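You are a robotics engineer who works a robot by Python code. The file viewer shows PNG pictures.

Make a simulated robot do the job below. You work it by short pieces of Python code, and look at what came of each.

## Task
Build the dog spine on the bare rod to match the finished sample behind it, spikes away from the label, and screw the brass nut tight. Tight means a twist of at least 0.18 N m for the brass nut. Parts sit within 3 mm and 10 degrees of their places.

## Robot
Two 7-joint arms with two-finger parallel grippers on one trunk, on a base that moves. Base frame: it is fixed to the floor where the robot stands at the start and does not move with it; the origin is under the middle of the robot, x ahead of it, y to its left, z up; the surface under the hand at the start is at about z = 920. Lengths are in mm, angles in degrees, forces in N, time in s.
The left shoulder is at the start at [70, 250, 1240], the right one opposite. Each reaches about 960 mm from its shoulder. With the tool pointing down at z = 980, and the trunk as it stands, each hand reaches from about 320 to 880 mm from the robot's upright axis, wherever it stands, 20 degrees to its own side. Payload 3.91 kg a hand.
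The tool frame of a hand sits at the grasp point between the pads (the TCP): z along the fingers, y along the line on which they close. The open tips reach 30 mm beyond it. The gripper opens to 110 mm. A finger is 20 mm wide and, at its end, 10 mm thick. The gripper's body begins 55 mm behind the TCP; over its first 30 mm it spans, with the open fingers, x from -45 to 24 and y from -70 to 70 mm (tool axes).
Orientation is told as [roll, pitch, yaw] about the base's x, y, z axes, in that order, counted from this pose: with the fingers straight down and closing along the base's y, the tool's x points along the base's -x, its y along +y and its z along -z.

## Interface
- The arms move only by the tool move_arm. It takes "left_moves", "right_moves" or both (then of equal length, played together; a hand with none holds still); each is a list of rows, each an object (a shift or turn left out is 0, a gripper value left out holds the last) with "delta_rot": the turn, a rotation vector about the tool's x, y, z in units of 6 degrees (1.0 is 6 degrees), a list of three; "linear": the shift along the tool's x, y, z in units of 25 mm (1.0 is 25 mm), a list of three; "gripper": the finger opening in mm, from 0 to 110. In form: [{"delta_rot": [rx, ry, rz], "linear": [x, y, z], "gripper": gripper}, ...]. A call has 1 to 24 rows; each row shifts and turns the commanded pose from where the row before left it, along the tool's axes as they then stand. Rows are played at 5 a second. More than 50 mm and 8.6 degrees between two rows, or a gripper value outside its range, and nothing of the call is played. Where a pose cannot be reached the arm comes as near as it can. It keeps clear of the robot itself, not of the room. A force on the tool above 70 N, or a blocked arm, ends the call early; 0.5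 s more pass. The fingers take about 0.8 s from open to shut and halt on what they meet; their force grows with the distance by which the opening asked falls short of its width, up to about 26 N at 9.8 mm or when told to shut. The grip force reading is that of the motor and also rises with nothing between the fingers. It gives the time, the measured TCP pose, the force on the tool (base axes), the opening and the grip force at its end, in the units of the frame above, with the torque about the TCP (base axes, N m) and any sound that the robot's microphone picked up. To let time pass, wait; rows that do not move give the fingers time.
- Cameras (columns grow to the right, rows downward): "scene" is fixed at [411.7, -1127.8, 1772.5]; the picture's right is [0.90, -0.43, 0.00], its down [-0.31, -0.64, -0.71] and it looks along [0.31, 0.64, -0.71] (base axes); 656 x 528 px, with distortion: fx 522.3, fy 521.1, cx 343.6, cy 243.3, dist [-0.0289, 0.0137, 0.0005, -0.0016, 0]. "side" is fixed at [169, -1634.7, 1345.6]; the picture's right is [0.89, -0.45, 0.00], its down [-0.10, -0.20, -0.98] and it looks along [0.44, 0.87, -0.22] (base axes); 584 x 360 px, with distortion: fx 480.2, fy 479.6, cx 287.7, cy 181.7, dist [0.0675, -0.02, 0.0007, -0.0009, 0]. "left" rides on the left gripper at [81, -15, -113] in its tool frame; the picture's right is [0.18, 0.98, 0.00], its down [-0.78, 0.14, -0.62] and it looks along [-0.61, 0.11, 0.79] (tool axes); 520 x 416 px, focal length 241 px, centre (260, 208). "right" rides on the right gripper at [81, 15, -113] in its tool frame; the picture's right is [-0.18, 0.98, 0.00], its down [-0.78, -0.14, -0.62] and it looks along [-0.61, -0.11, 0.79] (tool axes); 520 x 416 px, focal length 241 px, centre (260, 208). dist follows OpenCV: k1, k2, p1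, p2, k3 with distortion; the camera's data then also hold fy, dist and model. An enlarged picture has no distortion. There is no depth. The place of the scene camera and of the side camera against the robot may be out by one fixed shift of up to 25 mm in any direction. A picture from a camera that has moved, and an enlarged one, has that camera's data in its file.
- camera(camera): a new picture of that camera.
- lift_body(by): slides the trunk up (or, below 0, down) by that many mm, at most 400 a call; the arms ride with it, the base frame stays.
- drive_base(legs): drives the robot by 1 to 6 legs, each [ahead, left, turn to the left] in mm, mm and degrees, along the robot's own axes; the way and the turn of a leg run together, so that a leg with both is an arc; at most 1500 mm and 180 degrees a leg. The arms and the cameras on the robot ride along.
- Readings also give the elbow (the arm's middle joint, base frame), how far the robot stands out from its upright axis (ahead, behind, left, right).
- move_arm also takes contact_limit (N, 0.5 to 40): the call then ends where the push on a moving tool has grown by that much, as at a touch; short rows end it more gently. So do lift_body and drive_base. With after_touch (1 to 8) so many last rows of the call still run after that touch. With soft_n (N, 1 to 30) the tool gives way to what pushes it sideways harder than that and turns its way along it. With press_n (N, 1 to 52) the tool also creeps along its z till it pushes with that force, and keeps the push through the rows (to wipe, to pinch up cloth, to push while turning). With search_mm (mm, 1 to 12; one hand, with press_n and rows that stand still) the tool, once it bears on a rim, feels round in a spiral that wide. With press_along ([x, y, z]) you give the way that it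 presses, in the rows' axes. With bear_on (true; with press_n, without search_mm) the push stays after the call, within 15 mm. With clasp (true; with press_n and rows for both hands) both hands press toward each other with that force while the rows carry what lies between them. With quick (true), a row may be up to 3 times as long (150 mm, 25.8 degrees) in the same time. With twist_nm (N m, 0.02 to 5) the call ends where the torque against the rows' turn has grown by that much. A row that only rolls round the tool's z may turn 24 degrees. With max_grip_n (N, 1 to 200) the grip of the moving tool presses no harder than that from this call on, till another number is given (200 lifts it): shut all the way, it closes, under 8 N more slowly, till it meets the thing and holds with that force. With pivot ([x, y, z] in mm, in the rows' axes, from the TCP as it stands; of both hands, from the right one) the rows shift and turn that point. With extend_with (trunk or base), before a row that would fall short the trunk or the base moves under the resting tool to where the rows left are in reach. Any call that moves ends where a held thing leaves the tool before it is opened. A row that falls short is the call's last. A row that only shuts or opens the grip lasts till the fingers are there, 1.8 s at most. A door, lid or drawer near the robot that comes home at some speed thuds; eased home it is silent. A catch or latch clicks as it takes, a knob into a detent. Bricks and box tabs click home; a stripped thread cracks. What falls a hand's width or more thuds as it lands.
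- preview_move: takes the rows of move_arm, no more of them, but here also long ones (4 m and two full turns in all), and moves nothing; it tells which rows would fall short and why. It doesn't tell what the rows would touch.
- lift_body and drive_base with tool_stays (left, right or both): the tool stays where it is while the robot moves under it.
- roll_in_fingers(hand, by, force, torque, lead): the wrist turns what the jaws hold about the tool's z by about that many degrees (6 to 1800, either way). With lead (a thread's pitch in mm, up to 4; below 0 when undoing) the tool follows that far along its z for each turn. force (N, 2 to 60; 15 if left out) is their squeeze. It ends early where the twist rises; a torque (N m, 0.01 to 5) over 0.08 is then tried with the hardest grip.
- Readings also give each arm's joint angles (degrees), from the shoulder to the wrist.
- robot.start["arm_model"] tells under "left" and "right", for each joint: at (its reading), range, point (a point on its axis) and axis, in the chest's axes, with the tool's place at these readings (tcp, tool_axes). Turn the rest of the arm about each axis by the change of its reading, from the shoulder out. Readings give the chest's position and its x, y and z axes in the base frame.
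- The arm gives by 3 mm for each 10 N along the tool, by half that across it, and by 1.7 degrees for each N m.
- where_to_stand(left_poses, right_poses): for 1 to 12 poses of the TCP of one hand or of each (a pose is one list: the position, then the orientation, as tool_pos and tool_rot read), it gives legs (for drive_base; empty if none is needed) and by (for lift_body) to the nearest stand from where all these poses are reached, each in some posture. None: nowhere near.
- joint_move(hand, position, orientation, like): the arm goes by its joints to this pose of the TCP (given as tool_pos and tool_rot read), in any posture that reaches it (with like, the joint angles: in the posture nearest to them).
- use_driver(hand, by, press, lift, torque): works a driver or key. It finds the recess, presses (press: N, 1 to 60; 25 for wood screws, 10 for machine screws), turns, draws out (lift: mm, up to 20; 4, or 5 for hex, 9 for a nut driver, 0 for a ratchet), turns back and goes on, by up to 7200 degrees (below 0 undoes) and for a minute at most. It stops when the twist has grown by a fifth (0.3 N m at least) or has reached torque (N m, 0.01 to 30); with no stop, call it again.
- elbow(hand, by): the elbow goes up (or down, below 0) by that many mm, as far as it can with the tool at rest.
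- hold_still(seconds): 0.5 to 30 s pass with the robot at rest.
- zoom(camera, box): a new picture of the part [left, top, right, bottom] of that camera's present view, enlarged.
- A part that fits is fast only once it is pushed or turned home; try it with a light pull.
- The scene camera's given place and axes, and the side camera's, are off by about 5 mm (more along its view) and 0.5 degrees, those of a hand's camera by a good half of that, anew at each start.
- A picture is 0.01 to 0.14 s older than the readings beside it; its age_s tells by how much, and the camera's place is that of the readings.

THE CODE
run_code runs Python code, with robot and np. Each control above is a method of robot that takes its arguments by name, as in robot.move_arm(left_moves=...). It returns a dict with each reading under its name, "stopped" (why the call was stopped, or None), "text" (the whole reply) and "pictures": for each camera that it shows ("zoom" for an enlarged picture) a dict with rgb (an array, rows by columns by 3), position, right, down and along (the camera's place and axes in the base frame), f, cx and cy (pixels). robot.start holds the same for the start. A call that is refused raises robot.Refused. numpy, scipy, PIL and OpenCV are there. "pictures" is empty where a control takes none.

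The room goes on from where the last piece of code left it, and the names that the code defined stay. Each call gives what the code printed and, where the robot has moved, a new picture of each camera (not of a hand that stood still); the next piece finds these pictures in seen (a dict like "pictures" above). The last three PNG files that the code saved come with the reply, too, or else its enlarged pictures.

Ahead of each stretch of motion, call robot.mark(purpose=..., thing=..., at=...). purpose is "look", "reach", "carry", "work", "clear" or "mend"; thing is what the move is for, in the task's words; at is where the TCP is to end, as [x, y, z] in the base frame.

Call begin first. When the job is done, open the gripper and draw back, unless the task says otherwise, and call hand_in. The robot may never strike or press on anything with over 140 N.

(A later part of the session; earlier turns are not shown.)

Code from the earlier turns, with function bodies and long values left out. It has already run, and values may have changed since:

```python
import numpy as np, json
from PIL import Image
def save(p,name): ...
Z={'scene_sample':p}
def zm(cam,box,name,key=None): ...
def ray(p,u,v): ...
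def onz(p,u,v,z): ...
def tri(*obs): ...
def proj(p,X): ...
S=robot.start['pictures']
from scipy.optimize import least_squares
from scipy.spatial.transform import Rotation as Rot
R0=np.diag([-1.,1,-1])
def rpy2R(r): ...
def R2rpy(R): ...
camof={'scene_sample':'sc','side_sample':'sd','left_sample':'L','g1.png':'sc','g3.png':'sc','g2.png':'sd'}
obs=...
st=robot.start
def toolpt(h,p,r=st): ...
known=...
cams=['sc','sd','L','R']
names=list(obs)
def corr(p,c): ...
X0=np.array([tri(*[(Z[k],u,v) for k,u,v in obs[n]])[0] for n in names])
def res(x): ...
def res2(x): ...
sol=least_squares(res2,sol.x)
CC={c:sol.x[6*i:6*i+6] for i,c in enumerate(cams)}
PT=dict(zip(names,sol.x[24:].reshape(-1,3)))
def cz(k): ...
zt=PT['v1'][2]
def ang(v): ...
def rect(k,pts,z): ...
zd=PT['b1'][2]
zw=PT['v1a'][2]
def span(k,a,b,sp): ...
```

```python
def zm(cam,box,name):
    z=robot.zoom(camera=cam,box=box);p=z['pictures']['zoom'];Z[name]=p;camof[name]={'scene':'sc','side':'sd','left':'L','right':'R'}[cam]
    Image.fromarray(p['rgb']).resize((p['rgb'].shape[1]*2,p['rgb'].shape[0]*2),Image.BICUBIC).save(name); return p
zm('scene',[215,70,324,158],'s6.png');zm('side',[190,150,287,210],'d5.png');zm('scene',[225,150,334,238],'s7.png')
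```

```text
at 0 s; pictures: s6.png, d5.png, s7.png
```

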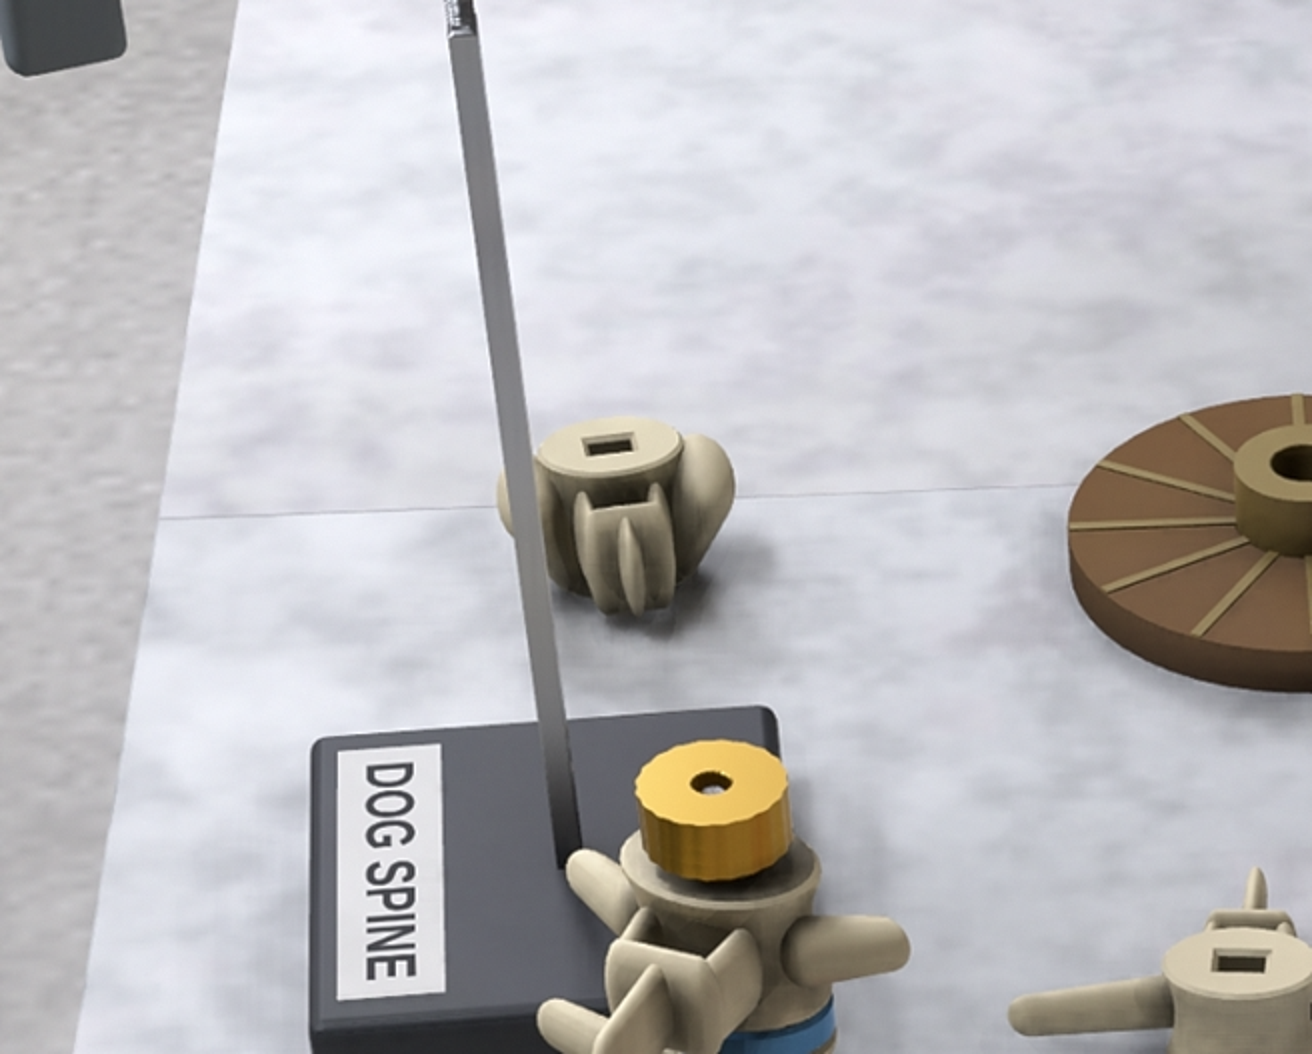

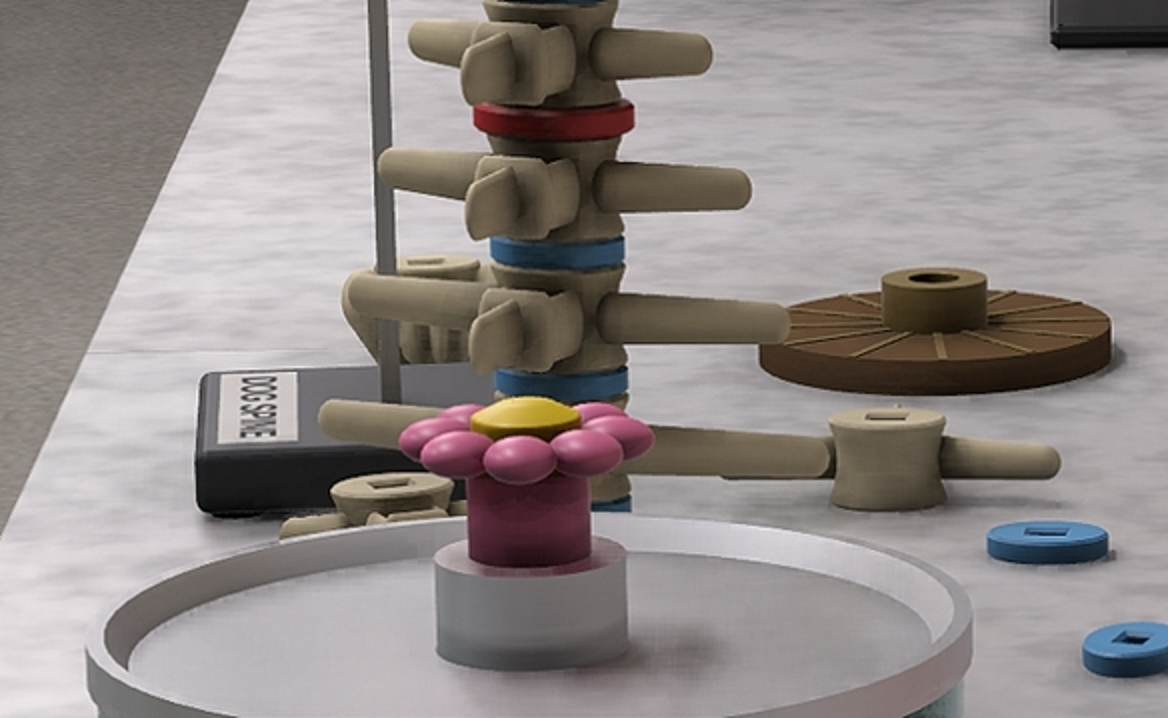

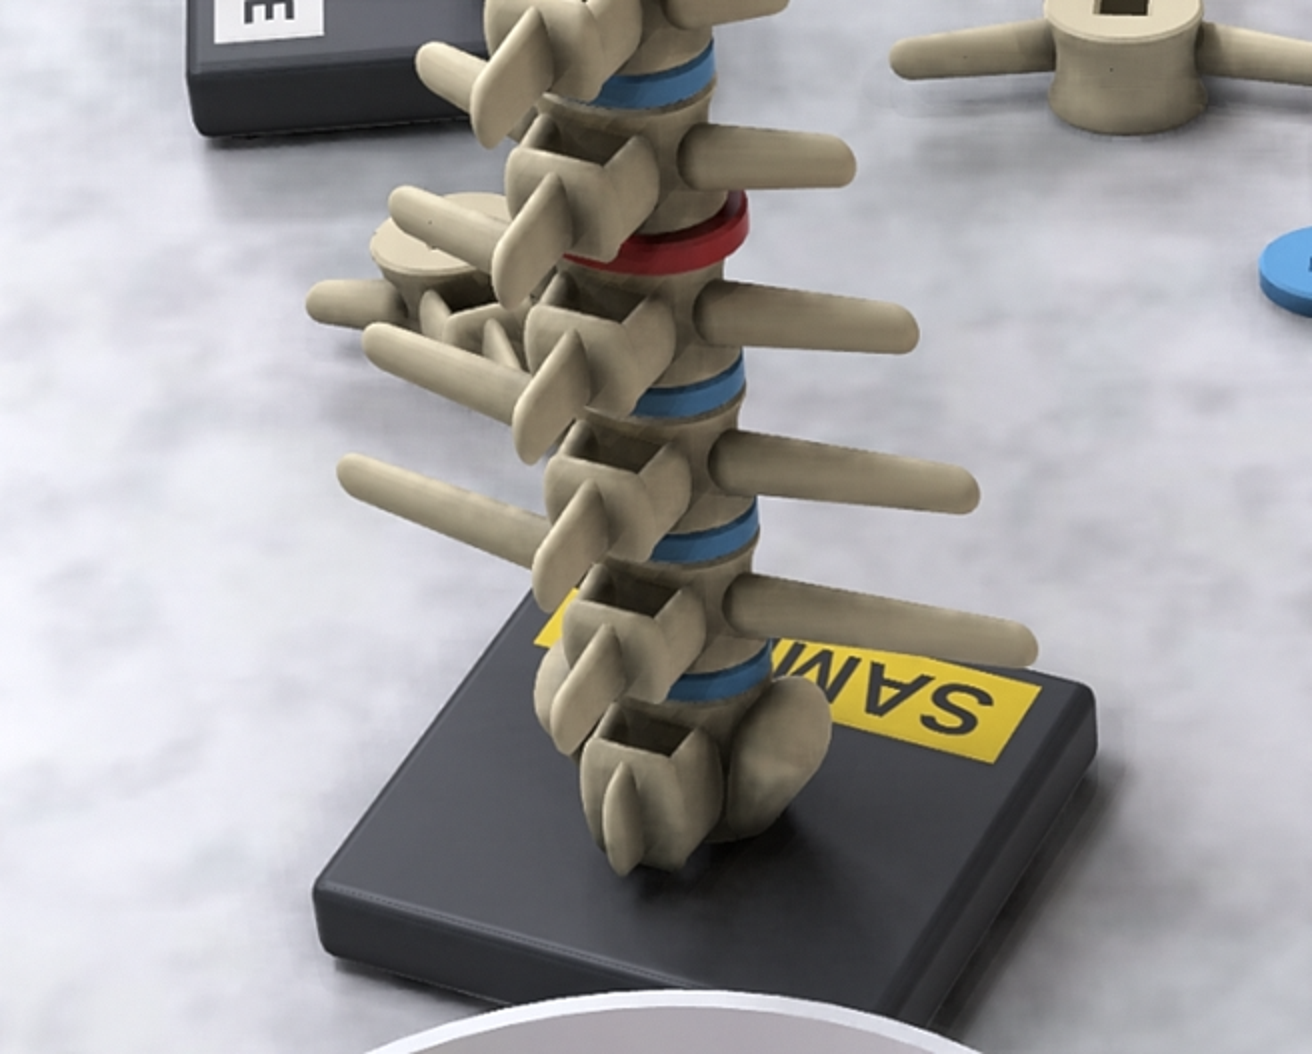

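```python
def h(k,u,v): return (cz(k),(u+0.5)/2-0.5,(v+0.5)/2-0.5)
P,e=tri(h('s6.png',609,446),h('d5.png',425,262));print('sacrum top',P,e)
for z in (955,958,961): print(z,onz(*h('s6.png',609,446),z))
rect('s6.png',[(582/2,438/2),(634/2,434/2),(637/2,453/2),(584/2,457/2)],P[2])
# sample wing tips
R_=[((1036,647),(828,459)),((978,491),(790,325)),((917,330),(751,190)),((855,165),(712,54))]
L_=[((338,470),(320,414)),((364,340),(350,288)),((390,203),(379,163)),((418,57),(409,36))]
for (a,b),(c,d) in zip(R_,L_):
    A,e1=tri(h('s7.png',*a),h('d5.png',*b));B,e2=tri(h('s7.png',*c),h('d5.png',*d));print(A,B,np.linalg.norm(A-B).round(1),ang(A-B).round(1),np.round(e1+e2,1))
sc=corr(S['scene'],CC['sc']); sd=corr(S['side'],CC['sd'])
ZT=917.7
for n,(u,v) in dict(corner=(168,502),edgefar=(244,0),edge2=(207,250),endback=(603,469),backfar=(414,0),tray1=(402,306),tray2=(486,311),tray3=(484,252),tray4=(403,247),sign1=(374,151),sign2=(443,150),sign3=(362,92)).items(): print(n,onz(sc,u,v,ZT))
print('flower top',tri((sc,276,251),h('d5.png',527,400)))
print('box rim',tri((sc,227,270),h('d5.png',87,650)),tri((sc,328,270),h('d5.png',972,620)))
print('sign top',tri((sc,440,59),(sd,345,119)))
for n,k,u,v,z in [('nut','s5.png',289,280,932),('red',None,425,345,923.5)]: print(n,onz(cz(k) if k else sc,u,v,z))
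print('stool',tri((sc,48,183),(sd,38,258)), onz(sc,48,183,550),onz(sc,93,258,80))
print('cab corner',[onz(sd,258,57,z) for z in (1370,1400,1450,1470)])
zm('scene',[385,305,494,393],'s8.png');zm('side',[110,25,160,65],'g4.png');zm('side',[255,185,352,245],'d6.png')
```

```text
sacrum top [791.06 189.55 953.11] [0.4501673604976841, 0.4501673604977034]
955 [790.54 186.2  955.  ]
958 [789.1  181.29 958.  ]
961 [787.66 176.37 961.  ]
s6.png c [791.62 189.23 953.11] a 12.9 -17.0 b 9.0 -105.9
[ 723.63 -313.02  995.59] [ 622.23 -210.05  997.63] 144.5 -45.4 [0.1 0.1 0.  0. ]
[ 716.89 -305.52 1029.99] [ 629.1  -217.87 1032.36] 124.1 -45.0 [0.2 0.2 0.  0. ]
[ 709.79 -298.45 1064.57] [ 636.16 -223.99 1066.04] 104.7 -45.3 [0.2 0.2 0.1 0.1]
[ 702.45 -292.39 1099.36] [ 643.64 -229.36 1099.69] 86.2 -47.0 [0.2 0.2 0.1 0.1]
corner [ 284.24 -772.36  917.7 ]
edgefar [1021.48 1110.42  917.7 ]
edge2 [ 483.1  -273.29  917.7 ]
endback [  922.9  -1026.09   917.7 ]
backfar [1678.58  803.82  917.7 ]
tray1 [ 797.48 -599.19  917.7 ]
tray2 [ 944.43 -684.06  917.7 ]
tray3 [1040.83 -546.96  917.7 ]
tray4 [ 884.34 -454.76  917.7 ]
sign1 [1000.12  -99.55  917.7 ]
sign2 [1175.58 -177.12  917.7 ]
sign3 [1118.15  201.99  917.7 ]
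flower top (array([ 584.79, -473.62, 1057.17]), [0.6194780357508832, 0.619478035750719])
box rim (array([ 495.83, -428.16, 1000.84]), [0.07891090558370052, 0.07891090558381117]) (array([ 670.61, -518.07, 1007.2 ]), [0.27293801480193963, 0.27293801480188973])
sign top (array([1143.34, -146.72, 1176.9 ]), [1.2083917279636562, 1.2083917279633463])
nut [ 779.68 -387.84  932.  ]
red [ 787.1  -702.56  923.5 ]
stool (array([ 80.36, 712.11, 535.92]), [4.222901716743379, 4.222901716743328]) [ 79.82 693.88 550.  ] [ 95.38 751.68  80.  ]
cab corner [array([ 571.64, -678.93, 1370.  ]), array([ 884.16,   49.  , 1400.  ]), array([1405.03, 1262.21, 1450.  ]), array([1613.38, 1747.5 , 1470.  ])]
at 0 s; pictures: s8.png, g4.png, d6.png
```

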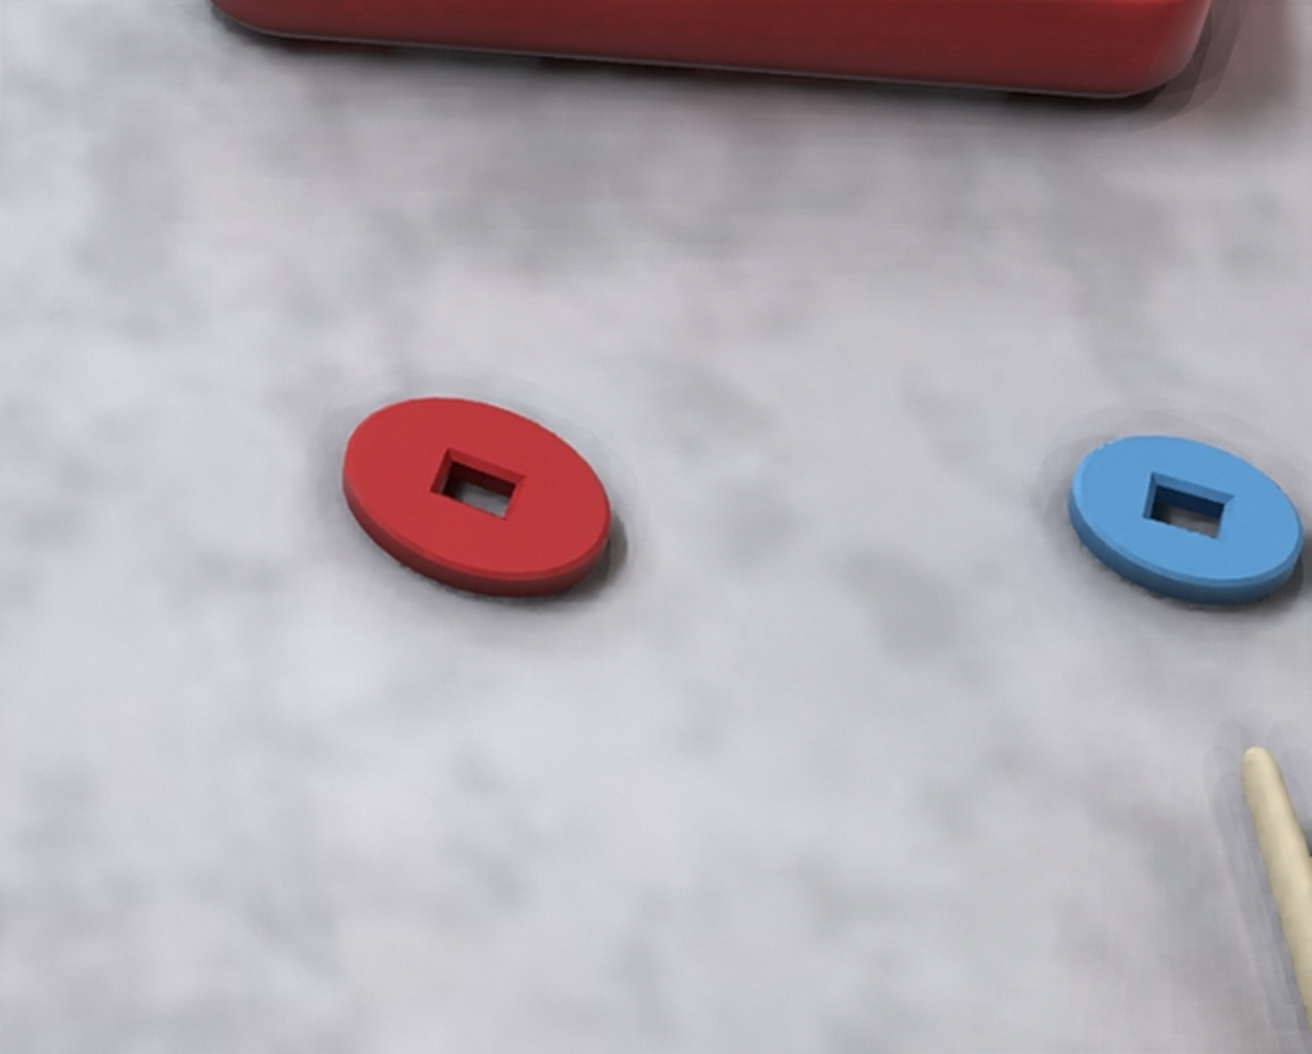

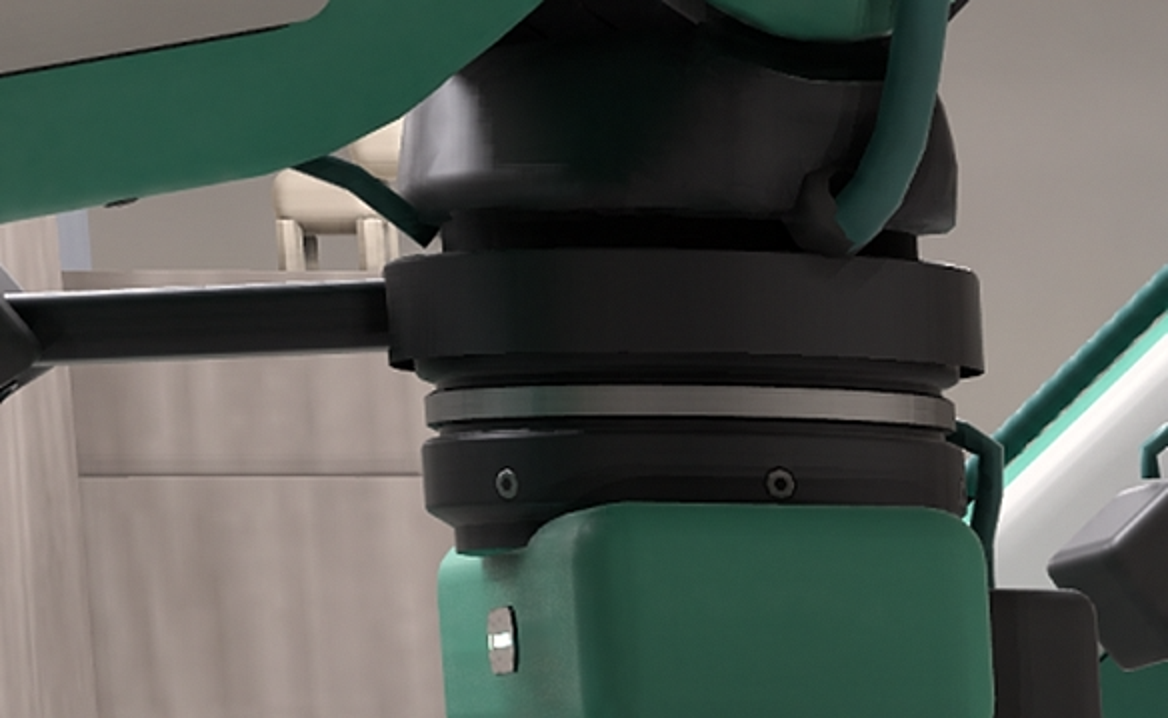

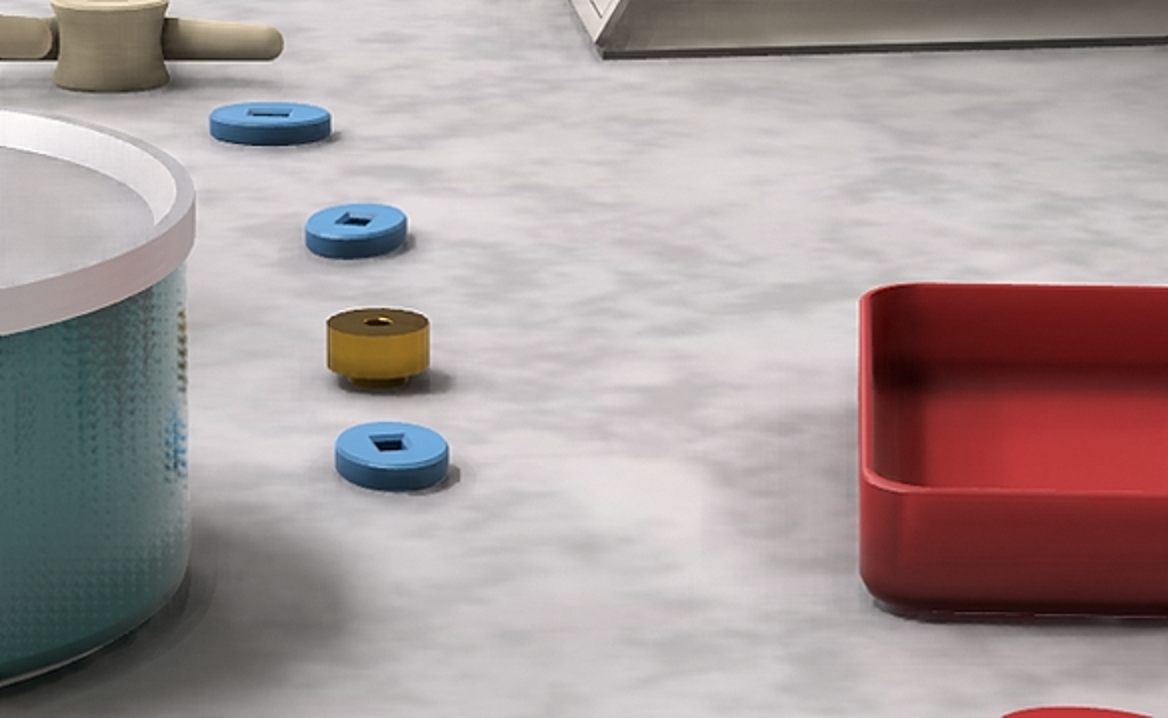

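```python
rect('s8.png',[(447/2,449/2),(526/2,476/2),(506/2,519/2),(429/2,490/2)],923.5)
print('nut',tri((cz('s5.png'),289,280),h('d6.png',378,322)),'b3',tri((cz('s5.png'),277,73),h('d6.png',356,218)),'b2',tri((cz('s5.png'),296,440),h('d6.png',391,442)))
def toolR(phi,th):
    p,t=np.radians(phi),np.radians(th)
    z=np.array([np.sin(t)*np.cos(p),np.sin(t)*np.sin(p),-np.cos(t)]);x=np.array([np.cos(t)*np.cos(p),np.cos(t)*np.sin(p),np.sin(t)])
    return np.c_[x,np.cross(z,x),z]
def pose6(P,R): return [float(a) for a in P]+[float(a) for a in R2rpy(R)]
AM=robot.start['arm_model']
def fk(hd,q):
    m=AM[hd];T=np.eye(4);pts=[];axs=[]
    for i in range(7):
        p=np.array(m['point'][i]);a=np.array(m['axis'][i]);a=a/np.linalg.norm(a)
        pts.append(T[:3,:3]@p+T[:3,3]);axs.append(T[:3,:3]@a)
        Rm=Rot.from_rotvec(a*np.radians(q[i]-m['at'][i])).as_matrix();A=np.eye(4);A[:3,:3]=Rm;A[:3,3]=p-Rm@p;T=T@A
    U,_,Vt=np.linalg.svd(np.array(m['tool_axes']).T)
    return T[:3,:3]@np.array(m['tcp'])+T[:3,3],T[:3,:3]@(U@Vt),np.array(pts),np.array(axs)
for hd in ('left','right'):
    P,Rm,pts,_=fk(hd,AM[hd]['at']);print(hd,P+st['chest position'],st[hd+'_tool_pos']);
    P,Rm,pts,ax=fk(hd,np.zeros(7));print(P,Rm,pts,ax,sep='\n')
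r=robot.preview_move(left_moves=[dict(linear=[0,2,2],delta_rot=[0,0,10])]);print(r)
r=robot.where_to_stand(right_poses=[pose6([830,-860,950],toolR(-106,50)),pose6([740,25,1200],toolR(72,50)),pose6([740,25,980],toolR(72,50)),pose6([880,-750,940],toolR(-40,50))]);print(r)
```

```text
s8.png c [ 785.96 -703.25  923.5 ] a 13.0 -49.5 b 8.8 -142.0
nut (array([ 779.72, -387.73,  931.89]), [0.00282344062408573, 0.0028234406239489133]) b3 (array([ 832.81, -267.95,  924.08]), [0.2070067662550846, 0.20700676625503323]) b2 (array([ 748.52, -457.33,  923.91]), [0.024670699899883675, 0.024670699899958275])
left [ 607.8  -47.8 1270.8] [612.5, -49.8, 1266.1]
[  69.16  250.52 -959.89]
[[-1.  0.  0.]
 [ 0.  1. -0.]
 [-0. -0. -1.]]
[[  66.1   176.9     0.2 ]
 [  66.05  252.5     0.06]
 [  66.48  252.22 -119.95]
 [  87.37  251.63 -399.86]
 [  67.75  251.4  -518.27]
 [  68.55  250.96 -769.89]
 [  68.64  250.79 -824.89]]
[[ 0. -1.  0.]
 [ 1.  0.  0.]
 [-0.  0.  1.]
 [-0. -1.  0.]
 [-0.  0.  1.]
 [-0. -1.  0.]
 [-0.  0.  1.]]
right [ 363.2 -501.8 1281.1] [367.3, -504.2, 1276.0]
[  69.16 -249.42 -959.1 ]
[[-1. -0.  0.]
 [-0.  1. -0.]
 [-0. -0. -1.]]
[[  66.   -171.9     0.9 ]
 [  65.98 -247.5     1.01]
 [  66.46 -247.71 -119.07]
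 [  87.29 -248.26 -399.01]
 [  67.69 -248.5  -517.47]
 [  68.56 -248.98 -769.1 ]
 [  68.73 -249.13 -824.1 ]]
[[ 0. -1.  0.]
 [-1. -0. -0.]
 [ 0. -0. -1.]
 [ 0. -1.  0.]
 [ 0. -0. -1.]
 [ 0. -1.  0.]
 [ 0. -0. -1.]]
{'stopped': None, 'text': 'every row is in reach', 'every row is in reach': '', 'pictures': {}}
{'stopped': None, 'text': 'legs: [[225.0, -150.0, 0.0], [0.0, 0.0, 15.0]]\nby: 0.0', 'legs': [[225.0, -150.0, 0.0], [0.0, 0.0, 15.0]], 'by': 0.0, 'pictures': {}}
at 0 s; pictures: scene, side
```

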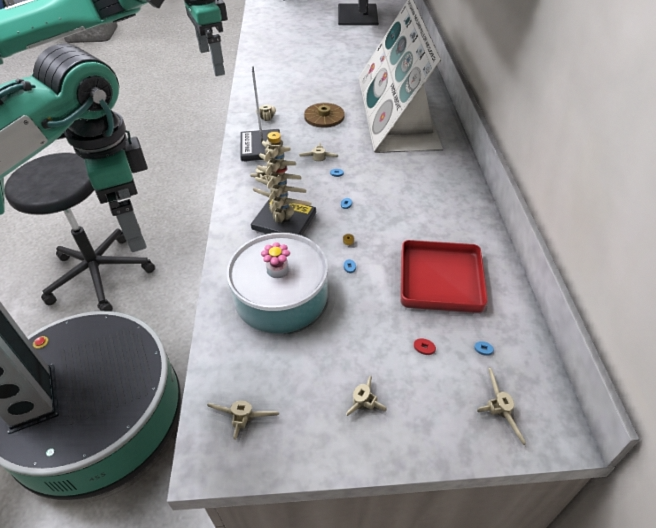

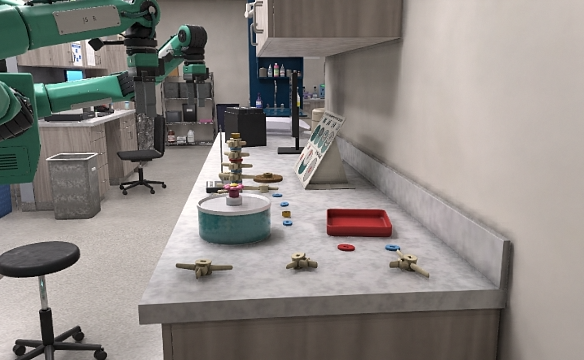

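```python
def Rz(a): a=np.radians(a); return np.array([[np.cos(a),-np.sin(a),0],[np.sin(a),np.cos(a),0],[0,0,1]])
def Ry(a): a=np.radians(a); return np.array([[np.cos(a),0,np.sin(a)],[0,1,0],[-np.sin(a),0,np.cos(a)]])
def Rx(a): a=np.radians(a); return np.array([[1,0,0],[0,np.cos(a),-np.sin(a)],[0,np.sin(a),np.cos(a)]])
def wrap(a): return (np.array(a)+180)%360-180
LO=np.array([-66,-23,-147,2,-164,-115,-172.]);HI=np.array([170,147,147,144,164,115,172.])
def shoulder(hd,B): return np.array([B[0],B[1],B[3]])+Rz(B[2])@np.array([66,250 if hd=='left' else -250,0.])
def ik(hd,B,P,R,psi):
    # B=(x,y,heading,chest z); psi: elbow swivel, 0 = straight up, + = outward
    s=1 if hd=='left' else -1
    Sh=shoulder(hd,B);W=P-190*R[:,2];H=Rz(B[2]);w=H.T@(W-Sh);Rt=H.T@R;D=np.linalg.norm(w)
    a=np.hypot(400,20);b=np.hypot(370,20)
    c=(D*D-a*a-b*b)/(2*a*b)
    if abs(c)>1: return []
    q4=np.degrees(np.arccos(c)+np.arctan(20/400)+np.arctan(20/370))
    e0=np.array([20,0,-400.]);w0=e0+Ry(-q4)@np.array([-20,0,-370.])
    def fr(u,v):
        u=u/np.linalg.norm(u);v=v-u*(u@v);v/=np.linalg.norm(v);return np.c_[u,v,np.cross(u,v)]
    u=w/D;up=np.array([0,0,1.])-u*u[2];up/=np.linalg.norm(up);out=s*np.cross(up,u)
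    v=np.cos(np.radians(psi))*up+np.sin(np.radians(psi))*out
    Rs=fr(u,v)@fr(w0,e0).T
    e=Rot.from_matrix(Rs).as_euler('YXZ',degrees=True);out_=[]
    Rw=(Rs@Ry(-q4)).T@Rt@R0.T
    f=Rot.from_matrix(Rw).as_euler('ZYZ',degrees=True)
    for e_ in (e,wrap([e[0]+180,180-e[1],e[2]+180])):
        for f_ in (f,wrap([f[0]+180,-f[1],f[2]+180])):
            q=np.array([-e_[0],s*e_[1],s*e_[2],q4,s*f_[0],-f_[1],s*f_[2]])
            out_.append((q,Sh,Sh+H@Rs@e0,W))
    return out_
def margin(q): return min((q-LO).min(),(HI-q).min())
B0=(3.9,-3,0.1,1240)
for hd in ('left','right'):
    for psi in range(-180,180,1):
        for q,Sh,E,W in ik(hd,B0,np.array(st[hd+'_tool_pos']),rpy2R(st[hd+'_tool_rot']),psi):
            if np.abs(q-st[hd+'_joint angles']).max()<1.5: print(hd,psi,q,E)
# obstacles as vertical cylinders (x,y,r,top) / point clouds
ZT=916.8
def cyl(x,y,r,z0,z1,n=16):
    pts=[[x,y,z1]]
    for z in np.r_[np.arange(z0,z1,15),z1]:
        for a in np.arange(n)*2*np.pi/n: pts.append([x+r*np.cos(a),y+r*np.sin(a),z])
    for rr in np.arange(15,r,15):
        for a in np.arange(n)*2*np.pi/n: pts.append([x+rr*np.cos(a),y+rr*np.sin(a),z1])
    return np.array(pts)
def seg(a,b,n=8): return np.linspace(a,b,n)
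def vert(c,sp,span,z):
    d=Rz(sp)@[1,0,0];w=Rz(sp)@[0,1,0];c3=np.array([c[0],c[1],z])
    return np.r_[cyl(c[0],c[1],17,z-13,z+13,8),seg(c3+[0,0,7],c3+d*49+[0,0,7]),seg(c3+[0,0,6],c3+w*span/2-d*7+[0,0,6]),seg(c3+[0,0,6],c3-w*span/2-d*7+[0,0,6])]
def boxp(c,a,sx,sy,z):
    g=np.array([[i,j,0] for i in np.linspace(-sx/2,sx/2,9) for j in np.linspace(-sy/2,sy/2,9)]);return g@Rz(a).T+[c[0],c[1],z]
OB={}
OB['sample']=np.concatenate([vert((669.8,-263.7),-135,s_,996.6+34.3*i) for i,s_ in enumerate((145,126,106,86,65))]+[cyl(669.8,-263.7,14,940,1163),boxp((669.8,-263.7),-135,112,112,940)])
OB['flower']=np.r_[cyl(584,-473,100,920,1005,32),cyl(584.8,-473.6,30,1005,1058)]
OB['rod']=seg([727.8,43.6,940],[727.8,43.6,1160],45)
OB['rodbase']=boxp((727.8,43.6),-17.7,112,112,940)
OB['tray']=boxp((917,-571),-30,175,175,950)
OB['wheel']=cyl(948,120,56,920,946)
OB['sign']=np.concatenate([seg(np.array([1000,-100,917])+t*np.array([118,302,0]),np.array([1143,-147,1177])+t*np.array([118,302,0]),15) for t in np.linspace(0,1,12)])
PARTS={'sac':((791.5,189.3),-106.5,58),'v145':((842.1,-868.9),165.5,145),'v126':((433,-685.1),-122.7,126),'v106':((848.7,-65.2),64.5,106),'v86':((628,-748),-56.5,86),'v65':((686.5,-79.4),-92,65)}
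for n,(c,sp,s_) in PARTS.items(): OB[n]=vert(c,sp,s_,930.3 if n!='sac' else 940)
DISCS={'b4':((863.8,-146.6),-27),'b3':((833,-267.7),48.5),'b2':((748.6,-457.2),73),'b1':((885.8,-755.4),-42),'red':((786,-703.2),-50.5)}
OB['nut']=cyl(779.7,-387.7,14,920,933)
def dseg(pts,a,b):
    ab=b-a;t=np.clip((pts-a)@ab/(ab@ab),0,1);return np.linalg.norm(pts-a-t[:,None]*ab,axis=1)
def dbox(l,lo,hi): return np.linalg.norm(np.maximum(np.maximum(np.array(lo)-l,l-np.array(hi)),0),axis=1)
def hand_clear(hd,P,R,gap,skip=()):
    out={}
    cy=15 if hd=='right' else -15
    for n,pts in OB.items():
        if n in skip: continue
        l=(pts-P)@R
        d=[dbox(l,[-24,-70,-110],[24,70,-55]).min(),dbox(l,[-45,-30,-115],[0,30,-60]).min(),
           dbox(l,[-10,gap/2,-55],[10,gap/2+14,30]).min(),dbox(l,[-10,-gap/2-14,-55],[10,-gap/2,30]).min(),
           (dseg(l,np.array([0,0,-115.]),np.array([0,0,-150.]))-40).min(),(np.linalg.norm(l-[0,0,-190],axis=1)-55).min(),
           (np.linalg.norm(l-[88,cy,-122],axis=1)-22).min()]
        out[n]=min(d)
    n=min(out,key=out.get);return round(out[n]),n
def arm_clear(Sh,E,W,skip=()):
    out={n:min((dseg(p,E,W)-52).min(),(dseg(p,Sh,E)-62).min()) for n,p in OB.items() if n not in skip}
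    n=min(out,key=out.get);return round(out[n]),n
TH=50
def grip_pose(c,zc,phi,dy=0,du=0,th=TH):
    # lower fingertip corner at height zc; part centre c lies du behind the corner and dy along tool y
    R=toolR(phi,th);u=Rz(phi)@[1,0,0]
    corner=np.array([c[0],c[1],zc])+u*du-R[:,1]*dy
    return corner-R@[-10,0,30],R
for n,(c,sp,s_) in PARTS.items():
    for nm,off,dy,gap in (('A',0,0,50),('B+',90,-17.5,80),('B-',-90,17.5,80)):
        P,R=grip_pose(c,ZT+(20 if nm=='A' else 4),sp+off,dy,2)
        print(n,nm,wrap(sp+off),hand_clear('right',P,R,gap,skip=(n,)))
for n,(c,a) in DISCS.items():
    print(n,[(float(wrap(a+o)),hand_clear('right',*grip_pose(c,ZT+1,a+o),45)) for o in (0,90,180,270)])
```

```text
left 106 [  97.66    3.24  -66.75   69.38   89.03 -115.02   67.4 ] [ 465.23  252.06 1301.2 ]
left 107 [  97.16    3.02  -65.89   69.38   88.22 -115.62   67.39] [ 465.72  250.65 1298.01]
right 86 [  24.72  112.2    -3.17  114.61  118.53 -101.27   22.07] [  26.33 -623.72 1384.71]
right 87 [  24.84  111.39   -2.69  114.61  118.13 -102.04   22.49] [  28.2  -625.74 1380.01]
right 88 [  24.93  110.58   -2.19  114.61  117.73 -102.8    22.91] [  30.13 -627.69 1375.3 ]
sac A -106.5 (75, 'wheel')
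sac B+ -16.5 (28, 'rodbase')
sac B- 163.5 (20, 'wheel')
v145 A 165.5 (134, 'tray')
v145 B+ -104.5 (78, 'tray')
v145 B- 75.5 (131, 'v86')
v126 A -122.7 (21, 'flower')
v126 B+ -32.69999999999999 (115, 'flower')
v126 B- 147.3 (67, 'v86')
v106 A 64.5 (52, 'sample')
v106 B+ 154.5 (18, 'sign')
v106 B- -25.5 (-26, 'rod')
v86 A -56.5 (40, 'flower')
v86 B+ 33.5 (65, 'v126')
v86 B- -146.5 (87, 'tray')
v65 A -92 (-4, 'rod')
v65 B+ -2 (34, 'sample')
v65 B- 178 (25, 'rodbase')
b4 [(-27.0, (16, 'v106')), (63.0, (23, 'sample')), (153.0, (24, 'v106')), (-117.0, (14, 'v106'))]
b3 [(48.5, (0, 'sample')), (138.5, (56, 'sample')), (-131.5, (50, 'sample')), (-41.5, (20, 'sample'))]
b2 [(73.0, (0, 'flower')), (163.0, (14, 'tray')), (-107.0, (16, 'nut')), (-17.0, (-25, 'flower'))]
b1 [(-42.0, (11, 'v145')), (48.0, (11, 'v145')), (138.0, (10, 'v145')), (-132.0, (0, 'tray'))]
red [(-50.5, (13, 'tray')), (39.5, (41, 'v86')), (129.5, (32, 'v145')), (-140.5, (2, 'tray'))]
at 0 s; pictures: none, as the robot has not moved
```

```python
ROD=np.array([727.8,43.6]);SP=-17.7
def report(hd,B,name,P,R,gap=45,skip=()):
    s=f'{hd[0]} {name:10s} hand{hand_clear(hd,P,R,gap,skip)}'
    for br in (-1,1):
        L=[]
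        for psi in range(0,121,15):
            for q,Sh,E,W in ik(hd,B,P,R,psi):
                if margin(q)>3 and np.sign(q[5])==br: L.append((psi,arm_clear(Sh,E,W,[k for k in skip if k!='rod'])[0],q))
        s+=f'\n     br{br:+d}: '+' '.join(f'{p}:{c}' for p,c,q in L)
        if L:
            p,c,q=min(L,key=lambda t:abs(t[0]-60)); s+=f'   q@{p} {q.round(0)}'
    print(s)
def keyposes(B):
    def pv(n,off,dy,h_): c,sp,_=PARTS[n]; return grip_pose(c,ZT+h_,sp+off,dy,2)
    report('left',B,'sacA',*pv('sac',0,0,20),skip=('sac',))
    report('left',B,'sacB+',*pv('sac',90,-10,8),skip=('sac',))
    report('left',B,'v106A',*pv('v106',0,0,20),skip=('v106',))
    report('right',B,'v106A',*pv('v106',0,0,20),skip=('v106',))
    report('left',B,'b4 -27',*grip_pose(DISCS['b4'][0],ZT+1,-27))
    report('right',B,'b4 63',*grip_pose(DISCS['b4'][0],ZT+1,63))
    for hd in('left','right'):
        for a in (SP,SP+90):
            for z in (980,1175): report(hd,B,f'rod{a:.0f} {z}',*grip_pose(ROD,z,a),skip=('rod','rodbase'))
    for n in ('v145','v126','v86','v65'): report('right',B,n+'B+',*pv(n,90,-17.5,4),skip=(n,))
    for n,a in (('b3',62),('b2',88),('b2',-107),('b1',-42),('b1',48),('red',39.5),('red',-50)): report('right',B,f'{n} {a}',*grip_pose(DISCS[n][0],ZT+1,a),skip=('v145',))
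keyposes((200,-170,5,1300))
print((np.array([284,-772])-[200,-170])@[0.931,-0.365])
```

```text
l sacA       hand(78, 'wheel')
     br-1: 60:186 75:186 90:186 105:186 120:186   q@60 [  87.   44. -123.   62.  158.  -76.   61.]
     br+1: 45:186 60:186 75:186 90:186 105:186 120:186   q@60 [  87.   44. -123.   62.  -22.   76. -119.]
l sacB+      hand(35, 'rodbase')
     br-1: 60:131 75:131 90:131 105:131 120:131   q@60 [  96.   58. -135.  110.    1.  -26.  -82.]
     br+1: 90:131 105:131 120:131   q@90 [  47.   64.  -74.  110. -151.   34.   48.]
l v106A      hand(52, 'sample')
     br-1: 45:54 60:44 75:16 90:9   q@60 [  90.   -5. -125.   72.   67.  -94.  -38.]
     br+1: 45:54 60:44 75:16 90:9   q@60 [  90.   -5. -125.   72. -113.   94.  142.]
r v106A      hand(52, 'sample')
     br-1: 45:7 60:3 75:-1 90:-11   q@60 [  92.   19. -127.   90.   31.   -9. -112.]
     br+1: 45:7 60:3 75:-1 90:-11 105:-17 120:-41   q@60 [  92.   19. -127.   90. -149.    9.   68.]
l b4 -27     hand(16, 'v106')
     br-1: 45:0 60:-7 75:-5 90:0 105:8 120:18   q@60 [  91.   14. -129.   94.   16.  -37.  -77.]
     br+1: 75:-5 90:0 105:8 120:18   q@75 [  82.   20. -115.   94. -160.   41.   86.]
r b4 63      hand(23, 'sample')
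     br-1: 45:20 60:19 75:17 120:-36   q@60 [  91.   28. -128.   91.   30.   -4. -117.]
     br+1: 45:20 60:19 75:17 90:14 105:8 120:-36   q@60 [  91.   28. -128.   91. -150.    4.   63.]
l rod-18 980 hand(82, 'sac')
     br-1: 60:110 75:110 90:110 105:110 120:110   q@60 [ 103.   45. -138.  129.    6.  -49.  -74.]
     br+1: 105:110 120:110   q@105 [  42.   55.  -67.  129. -160.   59.   55.]
l rod-18 1175 hand(240, 'sac')
     br-1: 45:179 60:179 60:179 75:179 75:179 90:179 105:179 120:179   q@60 [ 135.   48. -138.  135.   45.  -42.  -92.]
     br+1: 45:179 60:179 60:179 75:179 75:179 90:179 105:179 120:179   q@60 [ 135.   48. -138.  135. -135.   42.   88.]
l rod72 980  hand(70, 'sample')
     br-1: 45:62 60:42   q@60 [  98.   12. -126.  104.   72. -102.  -19.]
     br+1: 45:62 60:42   q@60 [  98.   12. -126.  104. -108.  102.  161.]
l rod72 1175 hand(158, 'sample')
     br-1: 30:161 45:161 60:161   q@60 [ 116.   18. -116.  110.   85. -111.  -30.]
     br+1: 30:161 45:161 60:161   q@60 [ 116.   18. -116.  110.  -95.  111.  150.]
r rod-18 980 hand(82, 'sac')
     br-1: 75:45 90:-15 105:-39   q@75 [  86.  -18. -113.   82.   49.  -99.  -51.]
     br+1: 75:45 90:-15 105:-39   q@75 [  86.  -18. -113.   82. -131.   99.  129.]
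r rod-18 1175 hand(240, 'sac')
     br-1: 45:179 60:178 75:150   q@60 [ 112.  -16. -105.   88.   71.  -98.  -56.]
     br+1: 45:179 60:178 75:150   q@60 [ 112.  -16. -105.   88. -109.   98.  124.]
r rod72 980  hand(70, 'sample')
     br-1: 45:25 60:1 75:-27 90:-50 105:-50 120:-49   q@60 [  98.    8. -125.  101.   24.  -19.  -98.]
     br+1: 60:1 75:-27 90:-50 105:-50 120:-49   q@60 [  98.    8. -125.  101. -156.   19.   82.]
r rod72 1175 hand(158, 'sample')
     br-1: 30:161 45:159 60:149 75:131 90:104 105:66 120:22   q@60 [ 115.   13. -114.  106.   75.  -22. -136.]
     br+1: 45:159 60:149 75:131 90:104 105:66 120:22   q@60 [ 115.   13. -114.  106. -105.   22.   44.]
r v145B+     hand(78, 'tray')
     br-1: 45:81 60:81 75:81 90:81 105:81 120:81   q@60 [  83.   56. -119.   59.   59.  -83.  -54.]
     br+1: 45:81 60:81 75:81 90:81 105:81   q@60 [  83.   56. -119.   59. -121.   83.  126.]
r v126B+     hand(115, 'flower')
     br-1: 0:184 15:184 30:184 105:184   q@30 [  70.  124. -144.  140.  -39.  -54.  -54.]
     br+1: 0:184 15:184 30:184 105:184 120:184   q@30 [  70.  124. -144.  140.  141.   54.  126.]
r v86B+      hand(65, 'v126')
     br-1: 0:140 0:140 15:140 15:140 30:140 75:140 90:138 90:138 105:120 105:120 120:94 120:94   q@75 [ 108.  114. -135.   97.  136.  -36.   99.]
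     br+1: 0:140 0:140 15:140 15:140 30:140 45:140 60:140 75:140 90:138 90:138 105:120 105:120 120:94 120:94   q@60 [  84.  107. -123.   97.  -19.   29.  -99.]
r v65B+      hand(43, 'sample')
     br-1: 45:56 60:14 75:-16 90:-34 105:-8 120:-60   q@60 [  93.   -5. -131.  112.   38.  -88.  -38.]
     br+1: 45:56 60:14 75:-16 90:-34   q@60 [  93.   -5. -131.  112. -142.   88.  142.]
r b3 62      hand(5, 'sample')
     br-1: 60:52 90:35 105:10 120:-14   q@60 [  93.   45. -131.  100.   71.   -1. -167.]
     br+1: 60:52 75:46 90:35 105:10 120:-14   q@60 [  93.   45. -131.  100. -109.    1.   13.]
r b2 88      hand(0, 'flower')
     br-1: 60:78 75:78 90:76 105:66 120:48   q@60 [  93.   67. -131.   95.  157.  -42.   74.]
     br+1: 60:78 75:78 90:76 105:66 120:48   q@60 [  93.   67. -131.   95.  -23.   42. -106.]
r b2 -107    hand(16, 'nut')
     br-1: 45:27 60:27   q@60 [  91.   29. -128.   91.   85. -102.   -6.]
     br+1: 
r b1 -42     hand(14, 'tray')
     br-1: 60:77 75:77 90:77 105:77 120:57   q@60 [  91.   67. -129.   88.   27.  -52.  -70.]
     br+1: 60:77 75:77 90:77   q@60 [  91.   67. -129.   88. -153.   52.  110.]
r b1 48      hand(70, 'tray')
     br-1: 75:129 90:120 105:109 120:97   q@75 [ 56.  69. -80.  51. 151. -55.  87.]
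     br+1: 45:140 60:136 75:129 90:120 105:109 120:97   q@60 [  74.   69. -109.   51.  -11.   53. -101.]
r red 39.5   hand(41, 'v86')
     br-1: 0:79 15:79 30:79 75:79 90:79 105:79 120:76   q@75 [ -9.  82. -17.  86. 139. -33. 103.]
     br+1: 0:79 15:79 30:79 45:79 60:79 75:79 90:79 105:79 120:76   q@60 [  94.   86. -131.   86.  -14.   28.  -96.]
r red -50    hand(13, 'tray')
     br-1: 60:24 75:24 90:24 105:24 120:15   q@60 [  97.   70. -137.  108.   24.  -70.  -55.]
     br+1: 60:24 75:24   q@60 [  97.   70. -137.  108. -156.   70.  125.]
297.934
at 0 s; pictures: none, as the robot has not moved
```

```python
import time, itertools
BIG=np.concatenate([OB['sample'][::3],OB['flower'][OB['flower'][:,2]>1000][::2],OB['rod'][::2]])
def ac(Sh,E,W): return min((dseg(BIG,E,W)-52).min(),(dseg(BIG,Sh,E)-62).min())
PS=list(range(0,106,15))
def prof(hd,B,P,R,q6min=0):
    o=np.full(len(PS),-99.)
    for i,psi in enumerate(PS):
        for q,Sh,E,W in ik(hd,B,P,R,psi):
            if margin(q)>6 and abs(q[5])>q6min and q[3]>25: o[i]=max(o[i],ac(Sh,E,W))
    return o
def pv(n,off,dy,h_): c,sp,_=PARTS[n]; return grip_pose(c,ZT+h_,sp+off,dy,2)
t0=time.time();rows=[]
for y,hdg,z in itertools.product((-200,-120,-40,40),(0,15,30,45),(1280,1360,1440,1500)):
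    x=284-(335-0.365*(y+772))/0.931; B=(x,y,hdg,z)
    a=prof('right',B,*pv('v145',90,-17.5,4)).max()
    lo=prof('right',B,*grip_pose(ROD,987,SP+90,-17.5,2),q6min=15);hi=prof('right',B,*grip_pose(ROD,1175,SP+90,-17.5,2),q6min=15)
    lo2=prof('right',B,*grip_pose(ROD,1010,SP),q6min=15)
    l1=prof('left',B,*pv('v106',0,0,20)).max();l2=prof('left',B,*pv('sac',0,0,20)).max()
    if a>0: print(np.round(B),round(a),lo.round(0),hi.max().round(),lo2.max().round(),round(l1),round(l2))
print(time.time()-t0)
```

```text
[ 148. -200.    0. 1280.] 165 [-99. -99. -99. -99. -99. -29. -49. -51.] 142.0 -99.0 54 244
[ 148. -200.    0. 1360.] 156 [-99. -99. -99. -99. -99. -16. -36. -40.] 150.0 -99.0 53 231
[ 148. -200.   15. 1280.] 179 [-99. -99. -99. -99.   1. -25. -48. -50.] 146.0 102.0 50 -99
[ 148. -200.   15. 1360.] 187 [-99. -99. -99. -99. -99. -13. -38. -47.] 154.0 98.0 45 -99
[ 148. -200.   15. 1440.] 182 [-99. -99. -99. -99. -99.  -1. -22. -45.] 158.0 101.0 -99 -99
[ 148. -200.   30. 1280.] 201 [-99. -99. -99. -99.  10. -13. -30. -46.] 149.0 95.0 -99 -99
[ 148. -200.   30. 1360.] 195 [-99. -99. -99. -99.  20.  -4. -30. -51.] 156.0 96.0 -99 -99
[ 148. -200.   30. 1440.] 197 [-99. -99. -99. -99.  29.   5. -21. -47.] 160.0 98.0 -99 -99
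[ 148. -200.   30. 1500.] 186 [-99. -99. -99. -99.  34.  12. -11. -31.] 161.0 95.0 -99 -99
[ 148. -200.   45. 1280.] 199 [-99. -99. -99.  41. -99.  -5. -23. -41.] 152.0 87.0 -99 -99
[ 148. -200.   45. 1360.] 202 [-99. -99. -99. -99.  28.   3. -22. -44.] 161.0 76.0 -99 -99
[ 148. -200.   45. 1440.] 199 [-99. -99. -99. -99.  35.  11. -17. -46.] 161.0 80.0 -99 -99
[ 148. -200.   45. 1500.] 187 [-99. -99. -99. -99.  40.  17.  -9. -34.] 161.0 84.0 -99 -99
[ 180. -120.    0. 1280.] 150 [-99. -99. -99. -99. -99. -25. -49. -50.] 146.0 58.0 55 265
[ 180. -120.   15. 1280.] 161 [-99. -99. -99. -99.   7. -21. -44. -48.] 149.0 104.0 -99 257
[ 180. -120.   15. 1360.] 173 [-99. -99. -99. -99.  17. -10. -38. -50.] 156.0 97.0 -99 248
[ 180. -120.   30. 1280.] 189 [-99. -99. -99. -99.  15. -11. -30. -45.] 152.0 87.0 -99 -99
[ 180. -120.   30. 1360.] 187 [-99. -99. -99. -99.  25.  -2. -30. -50.] 157.0 88.0 -99 -99
[ 180. -120.   30. 1440.] 184 [-99. -99. -99. -99.  32.   7. -22. -47.] 160.0 80.0 -99 -99
[ 180. -120.   45. 1280.] 172 [-99. -99.  66.  45.  20.  -7. -28. -43.] 153.0 61.0 -99 -99
[ 180. -120.   45. 1360.] 188 [-99. -99. -99. -99. -99.   1. -28. -51.] 161.0 64.0 -99 -99
[ 180. -120.   45. 1440.] 181 [-99. -99. -99. -99.  36.   9. -21. -48.] 161.0 68.0 -99 -99
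[ 211.  -40.    0. 1280.] 118 [-99. -99. -99. -99. -99. -24. -50. -49.] 149.0 98.0 21 267
[ 211.  -40.   15. 1280.] 151 [-99. -99. -99. -99.  10. -20. -48. -45.] 151.0 101.0 -99 267
[ 211.  -40.   15. 1360.] 156 [-99. -99. -99. -99.  19.  -9. -40. -49.] 157.0 89.0 -99 266
[ 211.  -40.   30. 1280.] 161 [-99. -99. -99.  42. -99. -15. -39. -45.] 153.0 80.0 -99 260
[ 211.  -40.   30. 1360.] 171 [-99. -99. -99. -99.  24.  -6. -38. -51.] 161.0 64.0 -99 249
[ 211.  -40.   45. 1280.] 126 [-99. -99. -99. -99. -99. -99. -99. -99.] -99.0 49.0 -99 -99
[ 211.  -40.   45. 1360.] 143 [-99. -99.  70. -99. -99. -10. -43. -48.] -99.0 51.0 -99 -99
[ 243.   40.   15. 1280.] 105 [-99. -99. -99. -99. -99. -24. -50. -45.] 153.0 82.0 -99 267
[ 243.   40.   30. 1280.] 101 [-99. -99. -99. -99. -99. -99. -99. -99.] -99.0 -99.0 -99 267
2.9532501697540283
at 0 s; pictures: none, as the robot has not moved
```

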